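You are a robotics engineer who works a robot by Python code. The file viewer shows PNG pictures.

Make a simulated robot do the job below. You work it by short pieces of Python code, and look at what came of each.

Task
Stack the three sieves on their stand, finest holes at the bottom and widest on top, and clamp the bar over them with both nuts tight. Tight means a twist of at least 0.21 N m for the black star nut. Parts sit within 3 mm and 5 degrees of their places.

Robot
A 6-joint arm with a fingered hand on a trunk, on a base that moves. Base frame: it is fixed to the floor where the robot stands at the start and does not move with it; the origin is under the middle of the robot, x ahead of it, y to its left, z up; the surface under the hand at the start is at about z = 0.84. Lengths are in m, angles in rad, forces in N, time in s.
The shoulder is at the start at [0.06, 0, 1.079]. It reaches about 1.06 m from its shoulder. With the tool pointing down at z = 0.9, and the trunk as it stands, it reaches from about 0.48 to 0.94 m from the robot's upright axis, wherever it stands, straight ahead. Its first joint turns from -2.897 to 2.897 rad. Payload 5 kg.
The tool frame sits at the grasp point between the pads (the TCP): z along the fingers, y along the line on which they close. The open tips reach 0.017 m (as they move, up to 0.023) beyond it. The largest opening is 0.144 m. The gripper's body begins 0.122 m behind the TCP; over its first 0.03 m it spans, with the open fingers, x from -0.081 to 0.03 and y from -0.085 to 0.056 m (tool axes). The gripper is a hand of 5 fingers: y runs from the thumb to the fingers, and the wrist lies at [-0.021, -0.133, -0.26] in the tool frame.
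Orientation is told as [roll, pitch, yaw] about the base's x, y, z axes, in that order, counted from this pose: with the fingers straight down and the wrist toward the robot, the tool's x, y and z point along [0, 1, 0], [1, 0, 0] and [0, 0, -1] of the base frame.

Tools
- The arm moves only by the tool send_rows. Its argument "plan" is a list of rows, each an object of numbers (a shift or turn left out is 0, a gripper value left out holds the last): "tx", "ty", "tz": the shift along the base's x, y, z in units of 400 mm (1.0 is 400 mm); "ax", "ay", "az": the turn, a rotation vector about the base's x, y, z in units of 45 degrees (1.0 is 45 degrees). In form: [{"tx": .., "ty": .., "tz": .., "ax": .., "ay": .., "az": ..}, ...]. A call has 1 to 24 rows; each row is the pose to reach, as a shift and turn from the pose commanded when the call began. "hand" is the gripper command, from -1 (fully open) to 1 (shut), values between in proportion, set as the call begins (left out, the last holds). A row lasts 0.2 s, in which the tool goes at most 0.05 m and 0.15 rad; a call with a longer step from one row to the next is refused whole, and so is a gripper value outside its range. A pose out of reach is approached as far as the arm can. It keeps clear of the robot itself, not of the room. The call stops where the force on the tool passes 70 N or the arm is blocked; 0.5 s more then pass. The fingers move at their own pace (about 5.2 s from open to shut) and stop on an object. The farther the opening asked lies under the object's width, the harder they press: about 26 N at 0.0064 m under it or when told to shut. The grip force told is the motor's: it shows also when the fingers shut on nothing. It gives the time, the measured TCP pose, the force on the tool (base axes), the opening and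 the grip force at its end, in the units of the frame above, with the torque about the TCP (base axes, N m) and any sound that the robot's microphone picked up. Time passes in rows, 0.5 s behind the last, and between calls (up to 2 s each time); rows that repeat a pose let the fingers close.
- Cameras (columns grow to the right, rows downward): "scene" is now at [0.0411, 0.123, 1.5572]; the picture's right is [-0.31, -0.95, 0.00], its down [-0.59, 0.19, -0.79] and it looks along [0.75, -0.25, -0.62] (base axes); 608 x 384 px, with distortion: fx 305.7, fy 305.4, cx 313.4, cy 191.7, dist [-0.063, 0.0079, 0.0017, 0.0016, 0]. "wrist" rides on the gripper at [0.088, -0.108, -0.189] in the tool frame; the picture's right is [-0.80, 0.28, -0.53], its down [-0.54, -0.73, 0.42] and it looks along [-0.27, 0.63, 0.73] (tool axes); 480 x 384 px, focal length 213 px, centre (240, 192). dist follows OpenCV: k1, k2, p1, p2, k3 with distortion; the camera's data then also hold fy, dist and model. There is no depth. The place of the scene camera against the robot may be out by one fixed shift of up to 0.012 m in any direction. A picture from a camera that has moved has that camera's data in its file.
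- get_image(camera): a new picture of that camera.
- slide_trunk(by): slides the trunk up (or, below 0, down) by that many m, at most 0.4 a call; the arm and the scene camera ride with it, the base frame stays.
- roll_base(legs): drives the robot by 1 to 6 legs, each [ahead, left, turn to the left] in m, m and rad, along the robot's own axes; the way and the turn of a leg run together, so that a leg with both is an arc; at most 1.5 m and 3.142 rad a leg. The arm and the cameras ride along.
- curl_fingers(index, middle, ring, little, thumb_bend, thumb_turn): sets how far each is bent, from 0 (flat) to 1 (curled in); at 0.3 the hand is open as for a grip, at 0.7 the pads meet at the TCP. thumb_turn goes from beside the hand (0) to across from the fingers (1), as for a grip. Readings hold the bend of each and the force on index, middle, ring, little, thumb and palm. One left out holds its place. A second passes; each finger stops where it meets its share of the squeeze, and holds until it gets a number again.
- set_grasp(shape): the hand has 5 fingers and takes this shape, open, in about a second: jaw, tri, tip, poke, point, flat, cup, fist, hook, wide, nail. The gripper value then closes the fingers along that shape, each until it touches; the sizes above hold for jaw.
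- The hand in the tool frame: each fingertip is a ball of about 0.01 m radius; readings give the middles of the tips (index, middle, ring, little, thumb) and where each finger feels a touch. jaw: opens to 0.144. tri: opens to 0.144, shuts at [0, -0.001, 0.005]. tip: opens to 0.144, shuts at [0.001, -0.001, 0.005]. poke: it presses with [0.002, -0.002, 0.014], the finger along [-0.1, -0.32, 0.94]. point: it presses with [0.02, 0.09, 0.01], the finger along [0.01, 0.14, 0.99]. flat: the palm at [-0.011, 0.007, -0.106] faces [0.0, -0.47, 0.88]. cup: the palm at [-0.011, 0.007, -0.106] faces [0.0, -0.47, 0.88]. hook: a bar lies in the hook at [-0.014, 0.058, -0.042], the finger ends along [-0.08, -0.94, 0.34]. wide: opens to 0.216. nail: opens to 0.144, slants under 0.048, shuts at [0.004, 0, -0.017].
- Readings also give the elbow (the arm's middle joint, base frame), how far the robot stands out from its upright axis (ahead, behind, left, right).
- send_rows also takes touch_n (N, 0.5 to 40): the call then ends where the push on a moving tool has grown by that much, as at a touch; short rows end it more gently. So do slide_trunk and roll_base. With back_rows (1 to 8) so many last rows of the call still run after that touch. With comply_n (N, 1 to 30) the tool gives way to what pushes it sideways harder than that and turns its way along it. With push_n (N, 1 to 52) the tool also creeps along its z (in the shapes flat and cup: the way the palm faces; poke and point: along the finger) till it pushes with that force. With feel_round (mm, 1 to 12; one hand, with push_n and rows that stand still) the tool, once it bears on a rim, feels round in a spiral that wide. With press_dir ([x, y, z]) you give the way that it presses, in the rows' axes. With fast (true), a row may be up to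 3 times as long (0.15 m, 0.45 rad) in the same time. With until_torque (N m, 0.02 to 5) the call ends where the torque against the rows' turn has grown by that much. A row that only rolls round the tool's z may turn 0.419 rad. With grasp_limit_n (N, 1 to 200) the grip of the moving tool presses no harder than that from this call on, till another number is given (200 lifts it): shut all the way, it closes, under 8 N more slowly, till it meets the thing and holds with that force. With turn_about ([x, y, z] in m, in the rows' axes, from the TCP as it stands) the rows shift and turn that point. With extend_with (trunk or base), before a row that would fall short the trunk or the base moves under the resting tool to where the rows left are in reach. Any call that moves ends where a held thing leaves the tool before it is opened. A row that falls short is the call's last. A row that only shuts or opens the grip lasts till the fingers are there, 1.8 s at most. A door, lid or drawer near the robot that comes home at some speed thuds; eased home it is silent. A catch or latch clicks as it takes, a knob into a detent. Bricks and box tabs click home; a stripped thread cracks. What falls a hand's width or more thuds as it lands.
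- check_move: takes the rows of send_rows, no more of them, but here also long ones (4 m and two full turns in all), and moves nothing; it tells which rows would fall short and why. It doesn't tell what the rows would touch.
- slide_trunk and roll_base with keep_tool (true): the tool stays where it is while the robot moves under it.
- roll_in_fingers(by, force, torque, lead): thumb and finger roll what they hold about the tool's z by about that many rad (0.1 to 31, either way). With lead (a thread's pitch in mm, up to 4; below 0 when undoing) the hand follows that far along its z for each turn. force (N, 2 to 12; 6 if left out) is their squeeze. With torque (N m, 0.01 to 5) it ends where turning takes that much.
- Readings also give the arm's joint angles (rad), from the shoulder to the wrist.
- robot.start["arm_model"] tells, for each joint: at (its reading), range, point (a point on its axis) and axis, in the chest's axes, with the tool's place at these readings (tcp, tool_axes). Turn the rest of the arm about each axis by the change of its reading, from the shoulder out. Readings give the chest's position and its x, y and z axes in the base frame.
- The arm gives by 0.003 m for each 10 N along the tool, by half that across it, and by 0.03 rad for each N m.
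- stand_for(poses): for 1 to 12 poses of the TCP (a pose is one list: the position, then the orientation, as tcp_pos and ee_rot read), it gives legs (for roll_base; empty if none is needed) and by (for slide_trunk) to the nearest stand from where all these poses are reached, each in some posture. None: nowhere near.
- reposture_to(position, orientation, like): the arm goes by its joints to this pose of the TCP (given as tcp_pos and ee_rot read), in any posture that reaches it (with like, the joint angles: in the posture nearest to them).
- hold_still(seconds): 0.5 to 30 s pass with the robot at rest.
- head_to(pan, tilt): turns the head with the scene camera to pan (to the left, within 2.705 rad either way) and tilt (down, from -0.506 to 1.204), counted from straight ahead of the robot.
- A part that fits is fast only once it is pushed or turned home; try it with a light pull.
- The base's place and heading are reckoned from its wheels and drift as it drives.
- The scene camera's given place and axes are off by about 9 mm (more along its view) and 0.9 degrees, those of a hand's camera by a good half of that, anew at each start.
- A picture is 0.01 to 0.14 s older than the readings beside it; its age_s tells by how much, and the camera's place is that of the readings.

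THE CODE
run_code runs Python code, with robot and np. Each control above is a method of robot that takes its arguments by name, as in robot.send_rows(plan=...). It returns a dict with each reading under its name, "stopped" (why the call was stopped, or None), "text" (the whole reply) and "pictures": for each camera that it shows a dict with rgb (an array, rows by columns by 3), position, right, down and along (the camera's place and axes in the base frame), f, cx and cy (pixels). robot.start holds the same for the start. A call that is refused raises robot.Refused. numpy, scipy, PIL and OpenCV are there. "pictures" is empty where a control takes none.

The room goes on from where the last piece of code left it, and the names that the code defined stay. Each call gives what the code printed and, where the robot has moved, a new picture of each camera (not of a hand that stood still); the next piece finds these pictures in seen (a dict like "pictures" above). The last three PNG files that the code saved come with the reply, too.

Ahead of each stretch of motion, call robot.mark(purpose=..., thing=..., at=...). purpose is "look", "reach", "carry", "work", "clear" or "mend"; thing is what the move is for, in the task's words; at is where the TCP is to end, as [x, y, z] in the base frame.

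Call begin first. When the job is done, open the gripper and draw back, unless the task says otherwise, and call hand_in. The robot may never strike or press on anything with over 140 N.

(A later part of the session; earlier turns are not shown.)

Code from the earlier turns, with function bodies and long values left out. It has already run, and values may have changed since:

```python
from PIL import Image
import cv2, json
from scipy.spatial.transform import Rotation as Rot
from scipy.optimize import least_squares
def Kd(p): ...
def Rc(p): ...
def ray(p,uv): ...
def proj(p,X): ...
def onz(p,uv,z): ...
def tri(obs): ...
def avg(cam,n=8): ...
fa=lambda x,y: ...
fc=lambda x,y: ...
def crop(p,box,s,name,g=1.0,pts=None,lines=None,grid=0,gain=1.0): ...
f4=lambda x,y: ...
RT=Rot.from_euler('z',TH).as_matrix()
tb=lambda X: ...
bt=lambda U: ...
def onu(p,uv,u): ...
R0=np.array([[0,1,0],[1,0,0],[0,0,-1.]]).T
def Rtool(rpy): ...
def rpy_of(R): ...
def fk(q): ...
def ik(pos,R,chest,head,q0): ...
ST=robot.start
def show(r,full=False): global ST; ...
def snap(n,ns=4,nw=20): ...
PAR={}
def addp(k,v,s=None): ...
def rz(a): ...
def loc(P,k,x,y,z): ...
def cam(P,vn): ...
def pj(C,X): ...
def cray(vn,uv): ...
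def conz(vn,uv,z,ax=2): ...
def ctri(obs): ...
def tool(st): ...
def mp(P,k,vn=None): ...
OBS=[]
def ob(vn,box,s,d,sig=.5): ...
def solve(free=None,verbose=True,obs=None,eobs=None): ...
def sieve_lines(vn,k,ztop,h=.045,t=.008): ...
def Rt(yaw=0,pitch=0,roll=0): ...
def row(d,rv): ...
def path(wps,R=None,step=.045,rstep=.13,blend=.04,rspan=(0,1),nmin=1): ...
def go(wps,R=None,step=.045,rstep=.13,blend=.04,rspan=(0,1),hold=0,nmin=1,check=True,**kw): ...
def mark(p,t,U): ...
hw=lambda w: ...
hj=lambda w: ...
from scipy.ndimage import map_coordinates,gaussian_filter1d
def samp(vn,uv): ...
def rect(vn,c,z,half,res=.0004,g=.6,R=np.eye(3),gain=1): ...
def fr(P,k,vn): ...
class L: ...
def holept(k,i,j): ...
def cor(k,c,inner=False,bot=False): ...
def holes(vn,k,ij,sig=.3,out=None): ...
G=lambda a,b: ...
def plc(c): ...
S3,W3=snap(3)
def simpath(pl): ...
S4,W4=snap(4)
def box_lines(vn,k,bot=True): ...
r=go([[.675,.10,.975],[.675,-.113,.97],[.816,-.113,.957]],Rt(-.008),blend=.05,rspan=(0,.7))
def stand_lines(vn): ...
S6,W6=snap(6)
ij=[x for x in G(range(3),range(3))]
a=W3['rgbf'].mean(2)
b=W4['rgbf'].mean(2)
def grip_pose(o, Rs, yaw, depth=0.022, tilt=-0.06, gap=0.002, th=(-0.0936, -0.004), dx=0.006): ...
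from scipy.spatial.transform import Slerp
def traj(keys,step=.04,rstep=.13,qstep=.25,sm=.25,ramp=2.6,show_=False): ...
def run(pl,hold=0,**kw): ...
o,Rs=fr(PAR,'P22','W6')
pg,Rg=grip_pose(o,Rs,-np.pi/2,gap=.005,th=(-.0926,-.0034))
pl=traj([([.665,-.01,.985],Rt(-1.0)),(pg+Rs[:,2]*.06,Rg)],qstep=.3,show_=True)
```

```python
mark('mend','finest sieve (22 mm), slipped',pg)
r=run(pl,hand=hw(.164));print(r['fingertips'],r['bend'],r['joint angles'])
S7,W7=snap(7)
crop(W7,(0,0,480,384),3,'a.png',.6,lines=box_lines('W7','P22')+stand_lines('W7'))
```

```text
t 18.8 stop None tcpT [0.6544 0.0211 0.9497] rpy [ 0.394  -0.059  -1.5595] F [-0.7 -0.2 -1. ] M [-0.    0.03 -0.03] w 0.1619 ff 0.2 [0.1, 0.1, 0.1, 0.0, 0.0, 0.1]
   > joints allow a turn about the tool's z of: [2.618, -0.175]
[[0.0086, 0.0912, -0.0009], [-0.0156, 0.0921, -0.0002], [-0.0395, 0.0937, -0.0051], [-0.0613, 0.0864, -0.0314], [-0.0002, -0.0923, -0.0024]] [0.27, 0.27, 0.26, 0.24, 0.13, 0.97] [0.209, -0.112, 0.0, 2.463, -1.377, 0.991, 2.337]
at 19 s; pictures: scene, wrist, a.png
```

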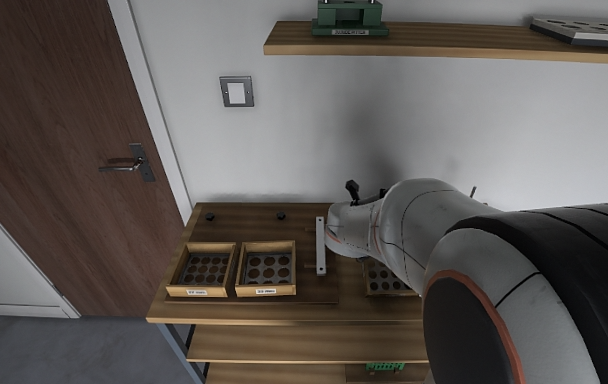

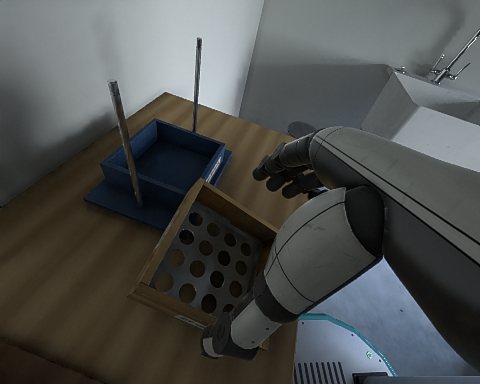

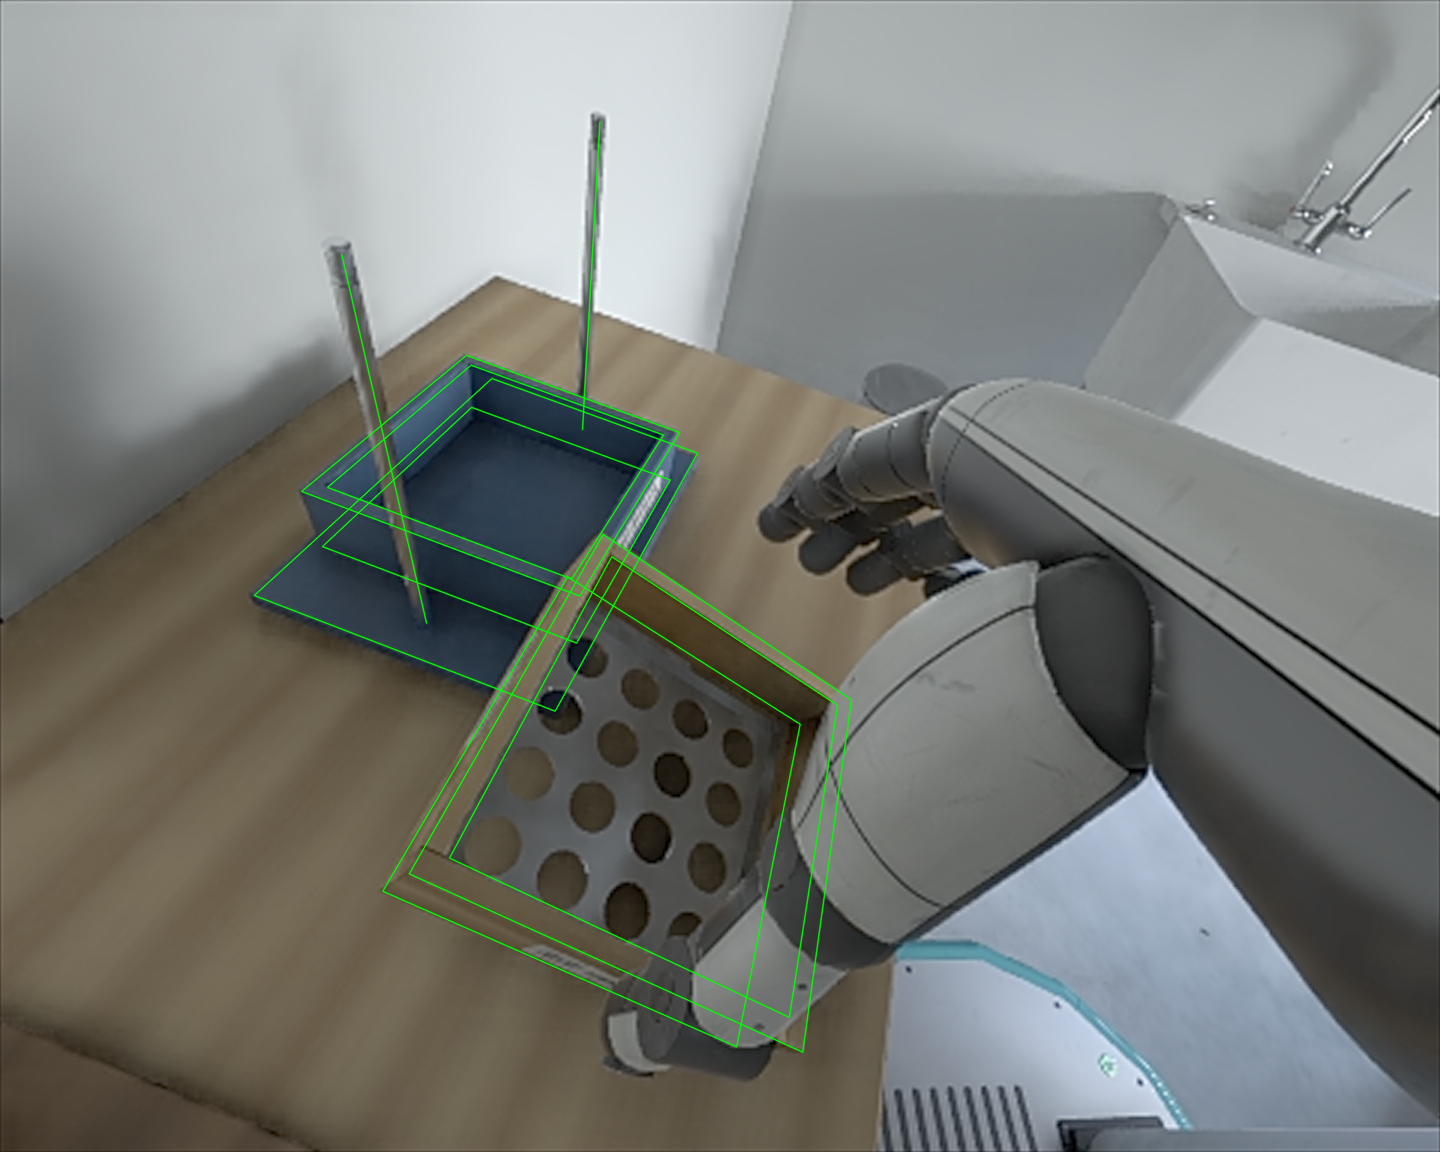

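```python
crop(W7,(75,105,245,245),8,'a.png',.5)
def multi(items,name):
    ims=[]
    for it in items:
        crop(it[0],it[1],it[2],'/tmp/t.jpg'.replace('jpg','bmp'),*it[3:4],**(it[4] if len(it)>4 else {}));ims.append(np.array(Image.open('/tmp/t.bmp')))
    h=max(i.shape[0] for i in ims);Image.fromarray(np.hstack([np.pad(i,((0,h-i.shape[0]),(0,0),(0,0))) for i in ims])).save(name)
multi([(W7,(100,70,130,110),15,.8),(W7,(184,28,214,68),15,.8),(W6,(270,98,300,138),15,.8)],'b.png')
```

```text
at 19 s; pictures: a.png, b.png
```

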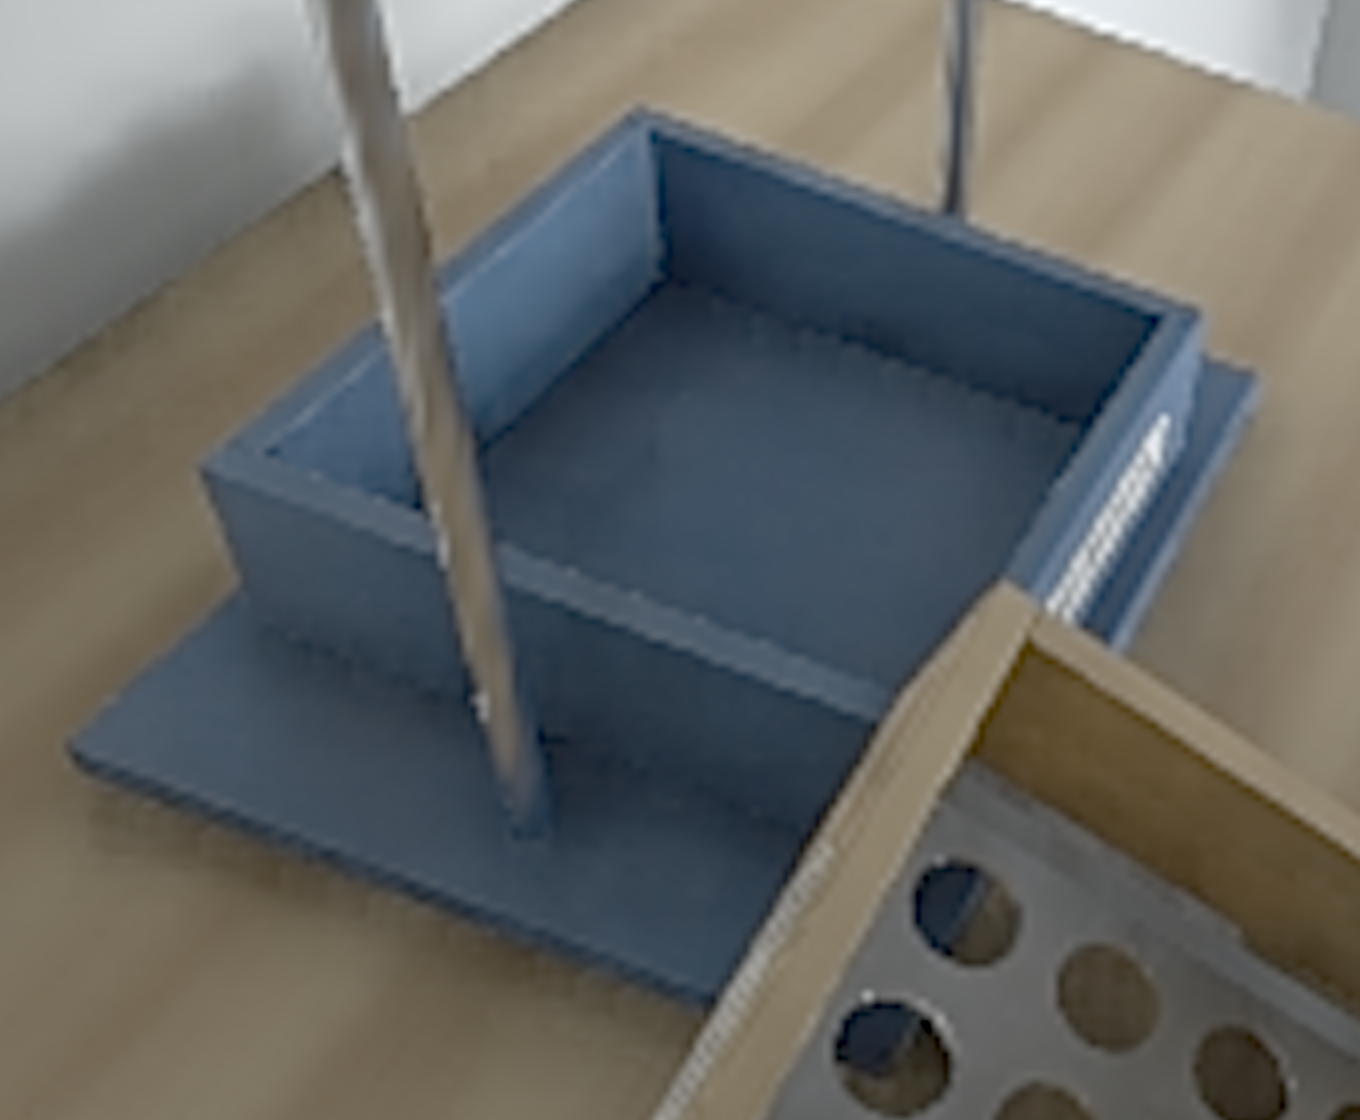

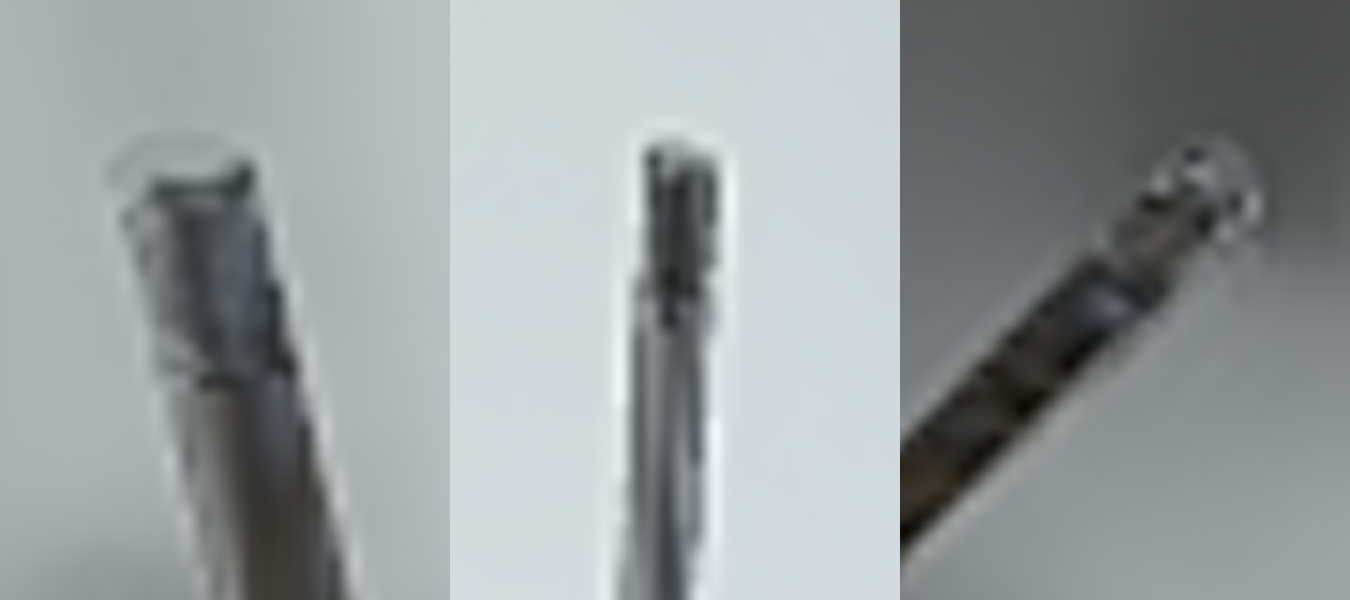

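```python
ob('W7',(75,105),8,{'panBL':(200,467),'panBR':(640,106),'panFR':(1204,312),cor('pan','BL',True):(265,453),cor('pan','BR',True):(650,131),cor('pan','FR',True):(1166,318),plc('BL'):(65,745),plc('FR'):(1262,373),'rodLb':(532,822),cor('P22','BR'):(1007,578),cor('P22','BR',True):(1030,640)},.35)
ob('W7',(100,70),15,{'rodLt':(178,170)},.4);ob('W7',(184,28),15,{'rodRt':(684-450,152)},.4)
OBS[:]=[o for o in OBS if (o[0],o[1]) not in [('W6','rodLt'),('S2','rodLb')] and not(callable(o[1]) and o[1].k=='pan' and o[1].name[-1]=='b')]
ob('W6',(270,98),15,{'rodLt':(1218-900,180)},.4)
ob('W7',(0,0),3,{'tabBR':(496,275)})
holes('W7','P22',G([1,2],range(4))+G([3],[1,2,3]),.25) if False else None
C=cam(PAR,'W7');vis=[(i,j) for i,j in G(range(4),range(4)) if not any(np.linalg.norm(pj(C,holept('P22',i,j)(PAR,'W7'))[0]*3-q)<20 for q in[(586,657),(559,712),(687,935)])]
holes('W7','P22',vis,.25)
addp('eW7',np.zeros(6),[.0005]*3+[.0015]*3)
solve()
for v in ['W0','W1','W2','W3','W4','W6','W7']: print(v,PAR['e'+v])
o,Rs=fr(PAR,'P22','W6');print(pg,grip_pose(o,Rs,-np.pi/2,gap=.005,th=(-.0923,-.0028))[0])
```

```text
W7 P22 [10.4846  0.1923] [10.8   0.35]
cost 227.6 n 651
Sr [ 0.0085 -0.0066  0.0004] +- [0.0018 0.0017 0.0012]
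St [0.0069 0.0057 0.0077] +- [0.0015 0.0016 0.0029]
Wr [-0.0015  0.0024  0.0041] +- [0.0012 0.0011 0.0013]
Wt [-0.0056  0.0014  0.0039] +- [0.0006 0.0006 0.0012]
Sf [0.0007] +- [0.0031]
Wf [-0.0007] +- [0.0016]
b0 [-0.0023 -0.0008 -0.0003] +- [0.0007 0.001  0.0012]
a [0.0747] +- [0.0001]
zs [0.8971] +- [0.0011]
zp [0.8954] +- [0.0012]
zt [0.8379] +- [0.0021]
zb [0.8513] +- [0.0019]
s22 [ 0.8564  0.4492 -0.0275] +- [0.0007 0.0006 0.0021]
s27 [0.672  0.524  0.0056] +- [0.0007 0.0006 0.0021]
s32 [0.6777 0.3532 0.054 ] +- [0.0006 0.0005 0.0024]
pan [ 0.8182 -0.1171  0.0034] +- [0.0008 0.0008 0.0025]
bar [0.7726 0.2096 0.005 ] +- [0.0007 0.0005 0.0027]
zbar [0.8704] +- [0.0012]
hd [0.095] +- [0.0003]
bl [0.1103] +- [0.0004]
bw [0.0122] +- [0.0003]
zrod [1.045] +- [0.0011]
zpl [0.852] +- [0.0014]
nutL [0.8909 0.5719] +- [0.0013 0.0008]
nutR [0.8965 0.3376] +- [0.0019 0.001 ]
zn [0.8651] +- [0.0019]
tab [ 0.5474  0.9902 -0.4008  0.647   0.0033] +- [0.0017 0.002  0.0038 0.0022 0.0019]
brd [0.5914 0.16   0.6042 0.0112] +- [0.0011 0.0018 0.0028 0.0027]
span [0.122] +- [0.0002]
dh [0.0468] +- [0.0003]
t [0.008] +- [0.0002]
h [0.0391] +- [0.0012]
pl [0.0834 0.1149] +- [0.0005 0.0005]
P22 [ 0.664   0.0241  0.9091  0.0063 -0.4007  0.0392] +- [0.0006 0.0005 0.0011 0.0041 0.0036 0.002 ]
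  res S0 s32BL [1.2 0.2]
  res W0 s32FR [1.6 0.2]
  res W0 s22FR [1.2 0.1]
  res S0 rodLt [-0.5 -1.2]
  res S1 s22FR [-1.   1.1]
  res W1 s22FR [ 1.1 -0.5]
  res W1 barFL [-0.3 -1. ]
  res W6 P22:FL [-1.4 -0.1]
  res S6 P22:FL [ 1.1 -0.8]
W0 [ 0.0002 -0.0001  0.0002  0.0005 -0.0005 -0.0006]
W1 [-0.      0.0002 -0.0002 -0.0003  0.0005  0.0006]
W2 [-0.0004  0.      0.0001  0.      0.0008  0.0003]
W3 [ 0.0002 -0.      0.0003 -0.0005 -0.0007  0.0001]
W4 [ 0.0003  0.0002 -0.0001  0.0006 -0.001  -0.001 ]
W6 [-0.0003  0.      0.0002  0.0001 -0.0003 -0.    ]
W7 [ 0.0001 -0.0001 -0.0006  0.0002  0.0005  0.0006]
[0.6768 0.0217 0.8934] [0.6772 0.0218 0.8937]
at 19 s; pictures: none, as the robot has not moved
```

```python
th=(-.0923,-.0028)
p1,Rg=grip_pose(o,Rs,-np.pi/2,depth=.012,gap=.005,th=th);p2,_=grip_pose(o,Rs,-np.pi/2,depth=.023,gap=0,th=th)
r=go([p1,p2],Rg,step=.02,blend=.01,rspan=(0,.5),touch_n=6)
print(r.get('touch'))
if r['stopped'] is None:
    r=robot.curl_fingers(index=.45,middle=.45,ring=.45);show(r);print(r['bend'],r['fingertips'])
S8,W8=snap(8)
crop(W8,(60,60,400,384),4,'a.png',.55,lines=box_lines('W8','P22'))
```

```text
rows 5 check: every row is in reach
fingertips at the last pose, as now bent (base frame): [[0.627, -0.29, 0.902], [0.606, -0.283, 0.891], [0.583, -0.278, 0.887], [0.556, -0.261, 0.902], [0.674, -0.111, 0.889]]
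t 22.3 stop None tcpT [0.6769 0.0176 0.8927] rpy [ 0.398  -0.059  -1.5525] F [ 0.1 -0.2 -0.4] M [ 0.01 -0.03 -0.01] w 0.1653 ff 0.1 [0.0, 0.0, 0.0, 0.1, 0.1, 0.1]
   > joints allow a turn about the tool's z of: [2.793, -0.175]
None
t 23.6 stop None tcpT [0.6762 0.0165 0.892 ] rpy [ 0.4    -0.066  -1.5515] F [-0.2 -1.   0.9] M [-0.21 -0.02  0.  ] w 0.1544 ff 13.0 [4.7, 3.1, 5.6, 0.0, 12.1, 0.0]
   > mean force: [-0.6, -0.36, 0.48]
   > touch: [[0.0092, 0.0641, 0.0028], [-0.0164, 0.0629, 0.0038], [-0.0398, 0.0621, -0.0001], -, [0.0019, -0.085, -0.0246]]
[0.36, 0.37, 0.38, 0.24, 0.03, 0.96] [[0.0093, 0.0716, 0.0042], [-0.0154, 0.0712, 0.0039], [-0.0407, 0.0692, 0.0], [-0.0613, 0.087, -0.0314], [0.0026, -0.0964, -0.0055]]
at 24 s; pictures: scene, wrist, a.png
```

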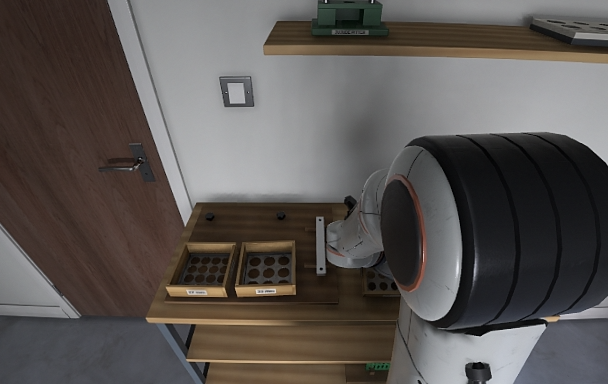

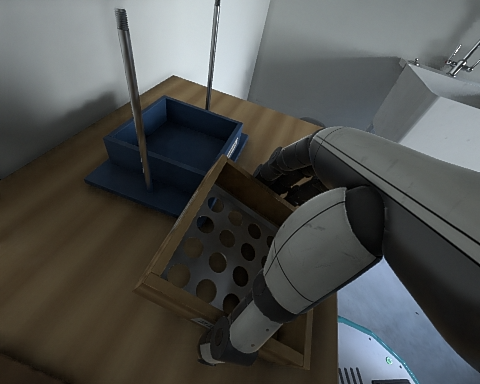

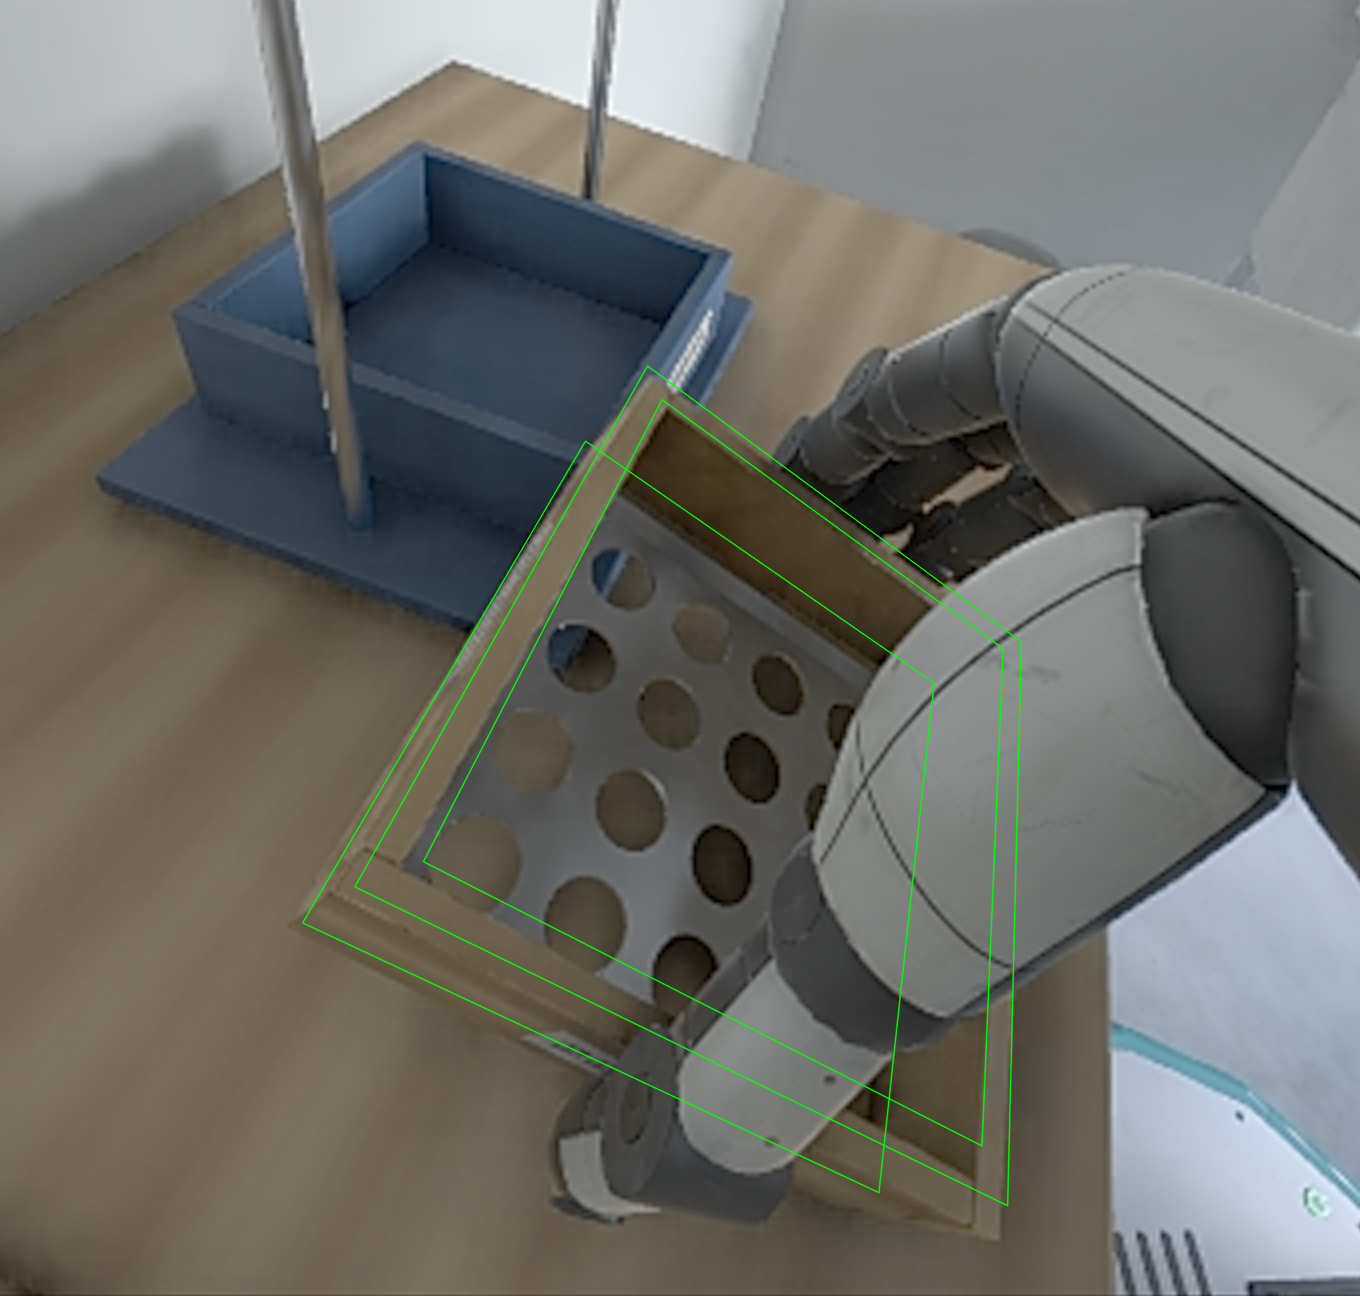

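```python
def fit_held(vn,k,init,ij,its=2,extra=()):
    addp(k,init,[.02]*3+[.3]*3)
    for it in range(its):
        o=list(extra);holes(vn,k,ij,.2,out=o);solve([k],False,obs=o,eobs=[])
    print(vn,k,PAR[k],'res',np.round([np.linalg.norm(pj(cam(PAR,vn),mp(PAR,x[1],vn))[0]-x[2]) for x in o],1))
    h=PAR[k].copy();return h
def tool_for(h,o,Rs):
    Rh=Rs@cv2.Rodrigues(h[3:])[0].T;return np.array(o)-Rh@h[:3],Rh@R0
h8=fit_held('W8','H22',[-.008,-.004,.022,0,.06,0],[(0,1),(0,2),(1,1),(1,2),(2,0),(2,1),(2,2)])
o,Rs=fr(PAR,'H22','W8');print(o,Rot.from_matrix(Rs).as_euler('xyz'))
mark('mend','finest sieve (22 mm)',[.826,-.113,.915])
p0,_=tool(ST)
pl=traj([(p0+[-.012,0,.012],None),tool_for(h8,[.655,.028,.93],rz(-1.45))],step=.012,rstep=.09,qstep=.2)
r=run(pl);print(r['bend'],r['fingertips'])
S9,W9=snap(9)
h9=fit_held('W9','H22',h8,[(0,1),(0,2),(1,1),(1,2),(2,0),(2,1),(2,2)])
crop(W9,(60,60,400,384),4,'a.png',.55,lines=box_lines('W9','H22'))
```

```text
W8 H22 [10.2571  0.2043] [10.6   0.29]
W8 H22 [10.3286  0.1943] [10.7   0.25]
W8 H22 [-0.0102 -0.0044  0.0199 -0.0183  0.0573 -0.0402] res [0.1 0.1 0.  0.1 0.1 0.1 0. ]
[0.6642 0.0276 0.9079] [ 0.3822  0.0023 -1.5669]
rows 8 ikerr 0.0 shelf 0.272 qmin [ 0.22  0.03  0.    2.25 -1.54  0.9   1.82] qmax [ 0.25  0.11  0.    2.46 -1.22  1.1   2.6 ]
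t 25.5 stop None tcpT [0.6633 0.0186 0.9096] rpy [ 0.021  -0.052  -1.4155] F [-0.4  0.1 -1.6] M [0.02 0.01 0.04] w 0.1541 ff 12.5 [4.2, 2.6, 5.9, 0.0, 12.8, 0.0]
   > touch: [[0.0102, 0.0643, 0.0027], [-0.0151, 0.0628, 0.0028], [-0.0401, 0.0616, -0.0001], -, [0.0024, -0.0849, -0.0245]]
   > joints allow a turn about the tool's z of: [2.618, -1.047]
[0.36, 0.36, 0.38, 0.24, 0.03, 0.96] [[0.0093, 0.0716, 0.0042], [-0.0154, 0.0712, 0.0039], [-0.0407, 0.0692, 0.0], [-0.0613, 0.087, -0.0314], [0.0017, -0.097, -0.0042]]
W9 H22 [10.1286  0.3857] [10.8  1. ]
W9 H22 [10.4286  0.4529] [10.9   0.87]
W9 H22 [-0.0092 -0.0082  0.0175 -0.0272  0.0568 -0.0475] res [0.4 0.9 0.2 0.3 0.2 0.2 0.2]
at 26 s; pictures: scene, wrist, a.png
```

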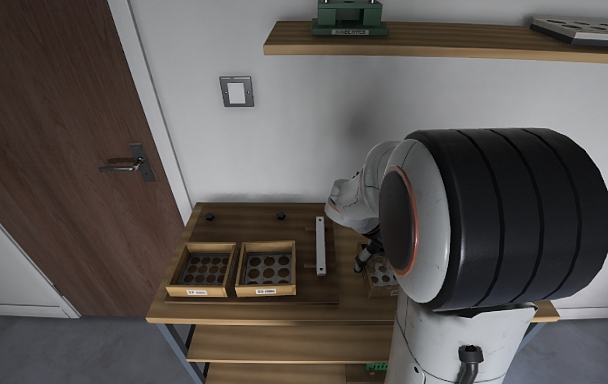

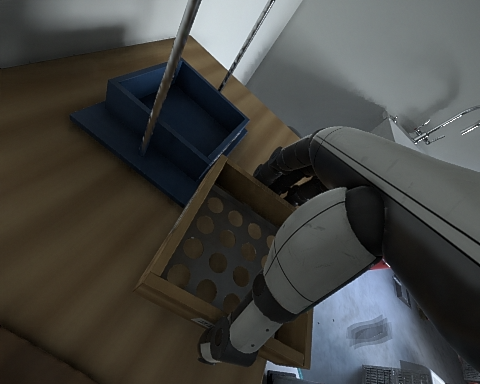

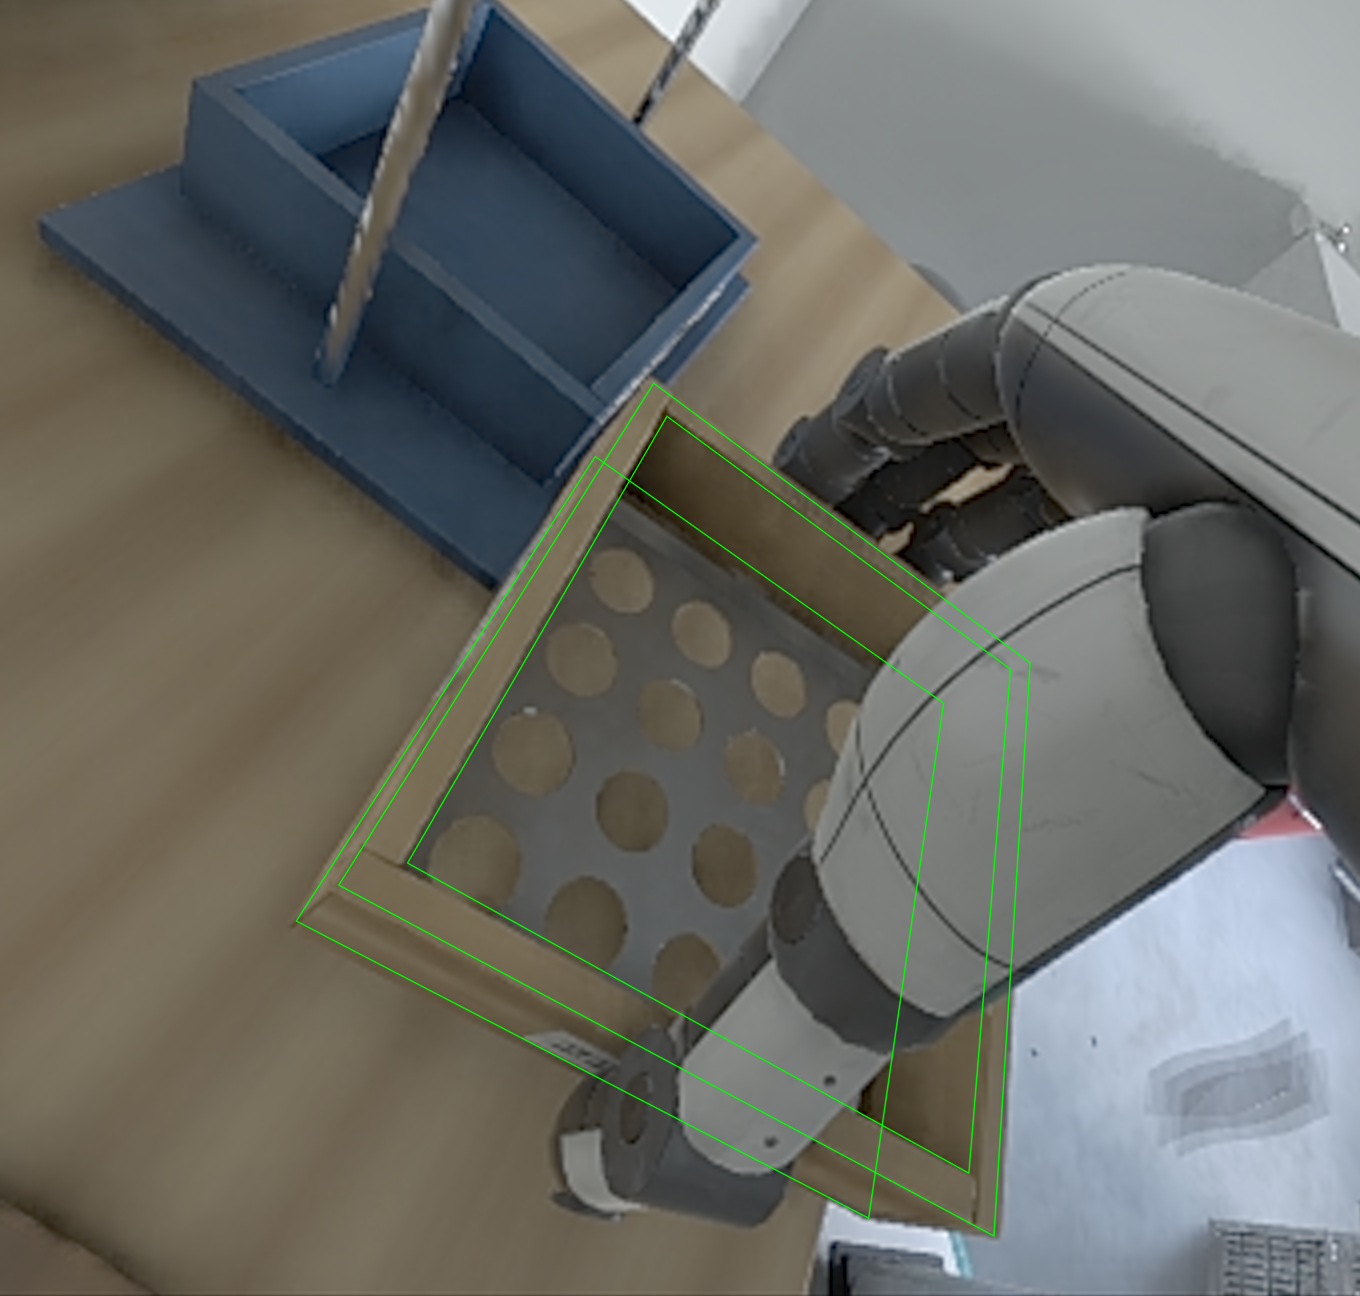

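```python
def holes(vn,k,ij,sig=.3,out=None):
    rad={'22':.0106,'27':.0132,'32':.0162}[k[1:3]];C=cam(PAR,vn);o,R=fr(PAR,k,vn);out=OBS if out is None else out;rr=[]
    for i,j in ij:
        f=holept(k,i,j);c=f(PAR,vn)
        for it in range(3):
            an=np.linspace(0,2*np.pi,40,endpoint=False);d=np.c_[np.cos(an),np.sin(an),0*an]@R.T;rs=np.linspace(rad-.005,rad+.0035,69)
            I=samp(vn,pj(C,(c+d[:,None]*rs[None,:,None]).reshape(-1,3)).reshape(40,69,2))
            w=np.median(I[:,-12:].reshape(-1,3),0)-np.median(I[:,:15].reshape(-1,3),0)
            g=np.gradient(gaussian_filter1d(I@w,5,axis=1),axis=1);e=rs[g.argmax(1)]
            s=least_squares(lambda x:x[0]*np.cos(an)+x[1]*np.sin(an)+x[2]-e,[0,0,rad],loss='soft_l1',f_scale=.0002)
            c=c+R@[s.x[0],s.x[1],0]
        m=np.median(np.abs(s.fun))*1e3;rr.append((round(s.x[2]*1e3,1),round(m,2)))
        out.append((vn,f,pj(C,c)[0],sig*max(1,m/.3)))
    print(vn,k,np.mean(rr,0),np.max(rr,0))
def px(vn,box,s,d,sig=.4): return [(vn,k,np.array([box[0]+x/s-.5,box[1]+y/s-.5]),sig) for k,(x,y) in d.items()]
IJ4=[(0,0),(0,1),(0,2),(1,0),(1,1),(1,2),(2,0),(2,1),(2,2)]
ex=lambda vn:px(vn,(60,60),4,{cor('H22','FL'):(332,888),cor('H22','FR'):(998,1240),cor('H22','BL'):(651,377),cor('H22','BL',True):(667,410),cor('H22','FL',True):(403,863),cor('H22','FR',True):(975,1178)})
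h9=fit_held('W9','H22',h8,IJ4,extra=ex('W9'))
PC=PAR['pan'][:2].copy();PY=PAR['pan'][2]
pl=traj([tool_for(h9,[.655,.02,.985],rz(-1.05)),tool_for(h9,[.66,-.05,1.0],rz(-.35)),tool_for(h9,[.69,PC[1],.98],rz(PY)),tool_for(h9,[PC[0],PC[1],.962],rz(PY))],step=.03,rstep=.13,qstep=.24)
```

```text
W9 H22 [10.6333  0.1844] [10.7   0.24]
W9 H22 [10.6222  0.1911] [10.7   0.25]
W9 H22 [-0.0101 -0.0067  0.0202 -0.0244  0.0599 -0.0425] res [0.  0.6 0.1 0.6 0.5 0.4 0.2 0.2 0.3 0.2 0.1 0.3 0.4 0.3 0.1]
rows 23 ikerr 0.0 shelf 0.216 qmin [ 0.25 -0.19  0.    1.76 -1.22  0.28 -1.54] qmax [0.97 0.4  0.   2.39 0.77 1.1  1.83]
at 26 s; pictures: none, as the robot has not moved
```

```python
mark('carry','finest sieve (22 mm)',tool_for(h9,[PC[0],PC[1],.937],rz(PY))[0])
r=run(pl);print(r['bend'],r['fingertips'])
S10,W10=snap(10)
crop(W10,(60,60,400,384),4,'a.png',.55,lines=box_lines('W10','H22')+stand_lines('W10'))
crop(W10,(60,60,400,384),4,'b.png',.55)
crop(S10,(360,140,510,280),8,'c.png',.6)
```

```text
t 31.2 stop None tcpT [ 0.8292 -0.1078  0.9446] rpy [ 0.018  -0.059   0.0435] F [ 0.1 -0.2 -1.2] M [ 0.01  0.   -0.04] w 0.1541 ff 13.1 [4.2, 2.5, 6.1, 0.0, 12.8, 0.1]
   > touch: [[0.0103, 0.0642, 0.0026], [-0.0165, 0.0626, 0.0034], [-0.0404, 0.0623, -0.0003], -, [0.0024, -0.0849, -0.0253]]
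   > joints allow a turn about the tool's z of: [0.175, -1.571]
[0.36, 0.36, 0.38, 0.23, 0.03, 0.96] [[0.0093, 0.0716, 0.0042], [-0.0154, 0.0712, 0.0039], [-0.0407, 0.0692, 0.0], [-0.0613, 0.087, -0.0314], [0.0017, -0.097, -0.0042]]
at 31 s; pictures: scene, wrist, a.png, b.png, c.png
```

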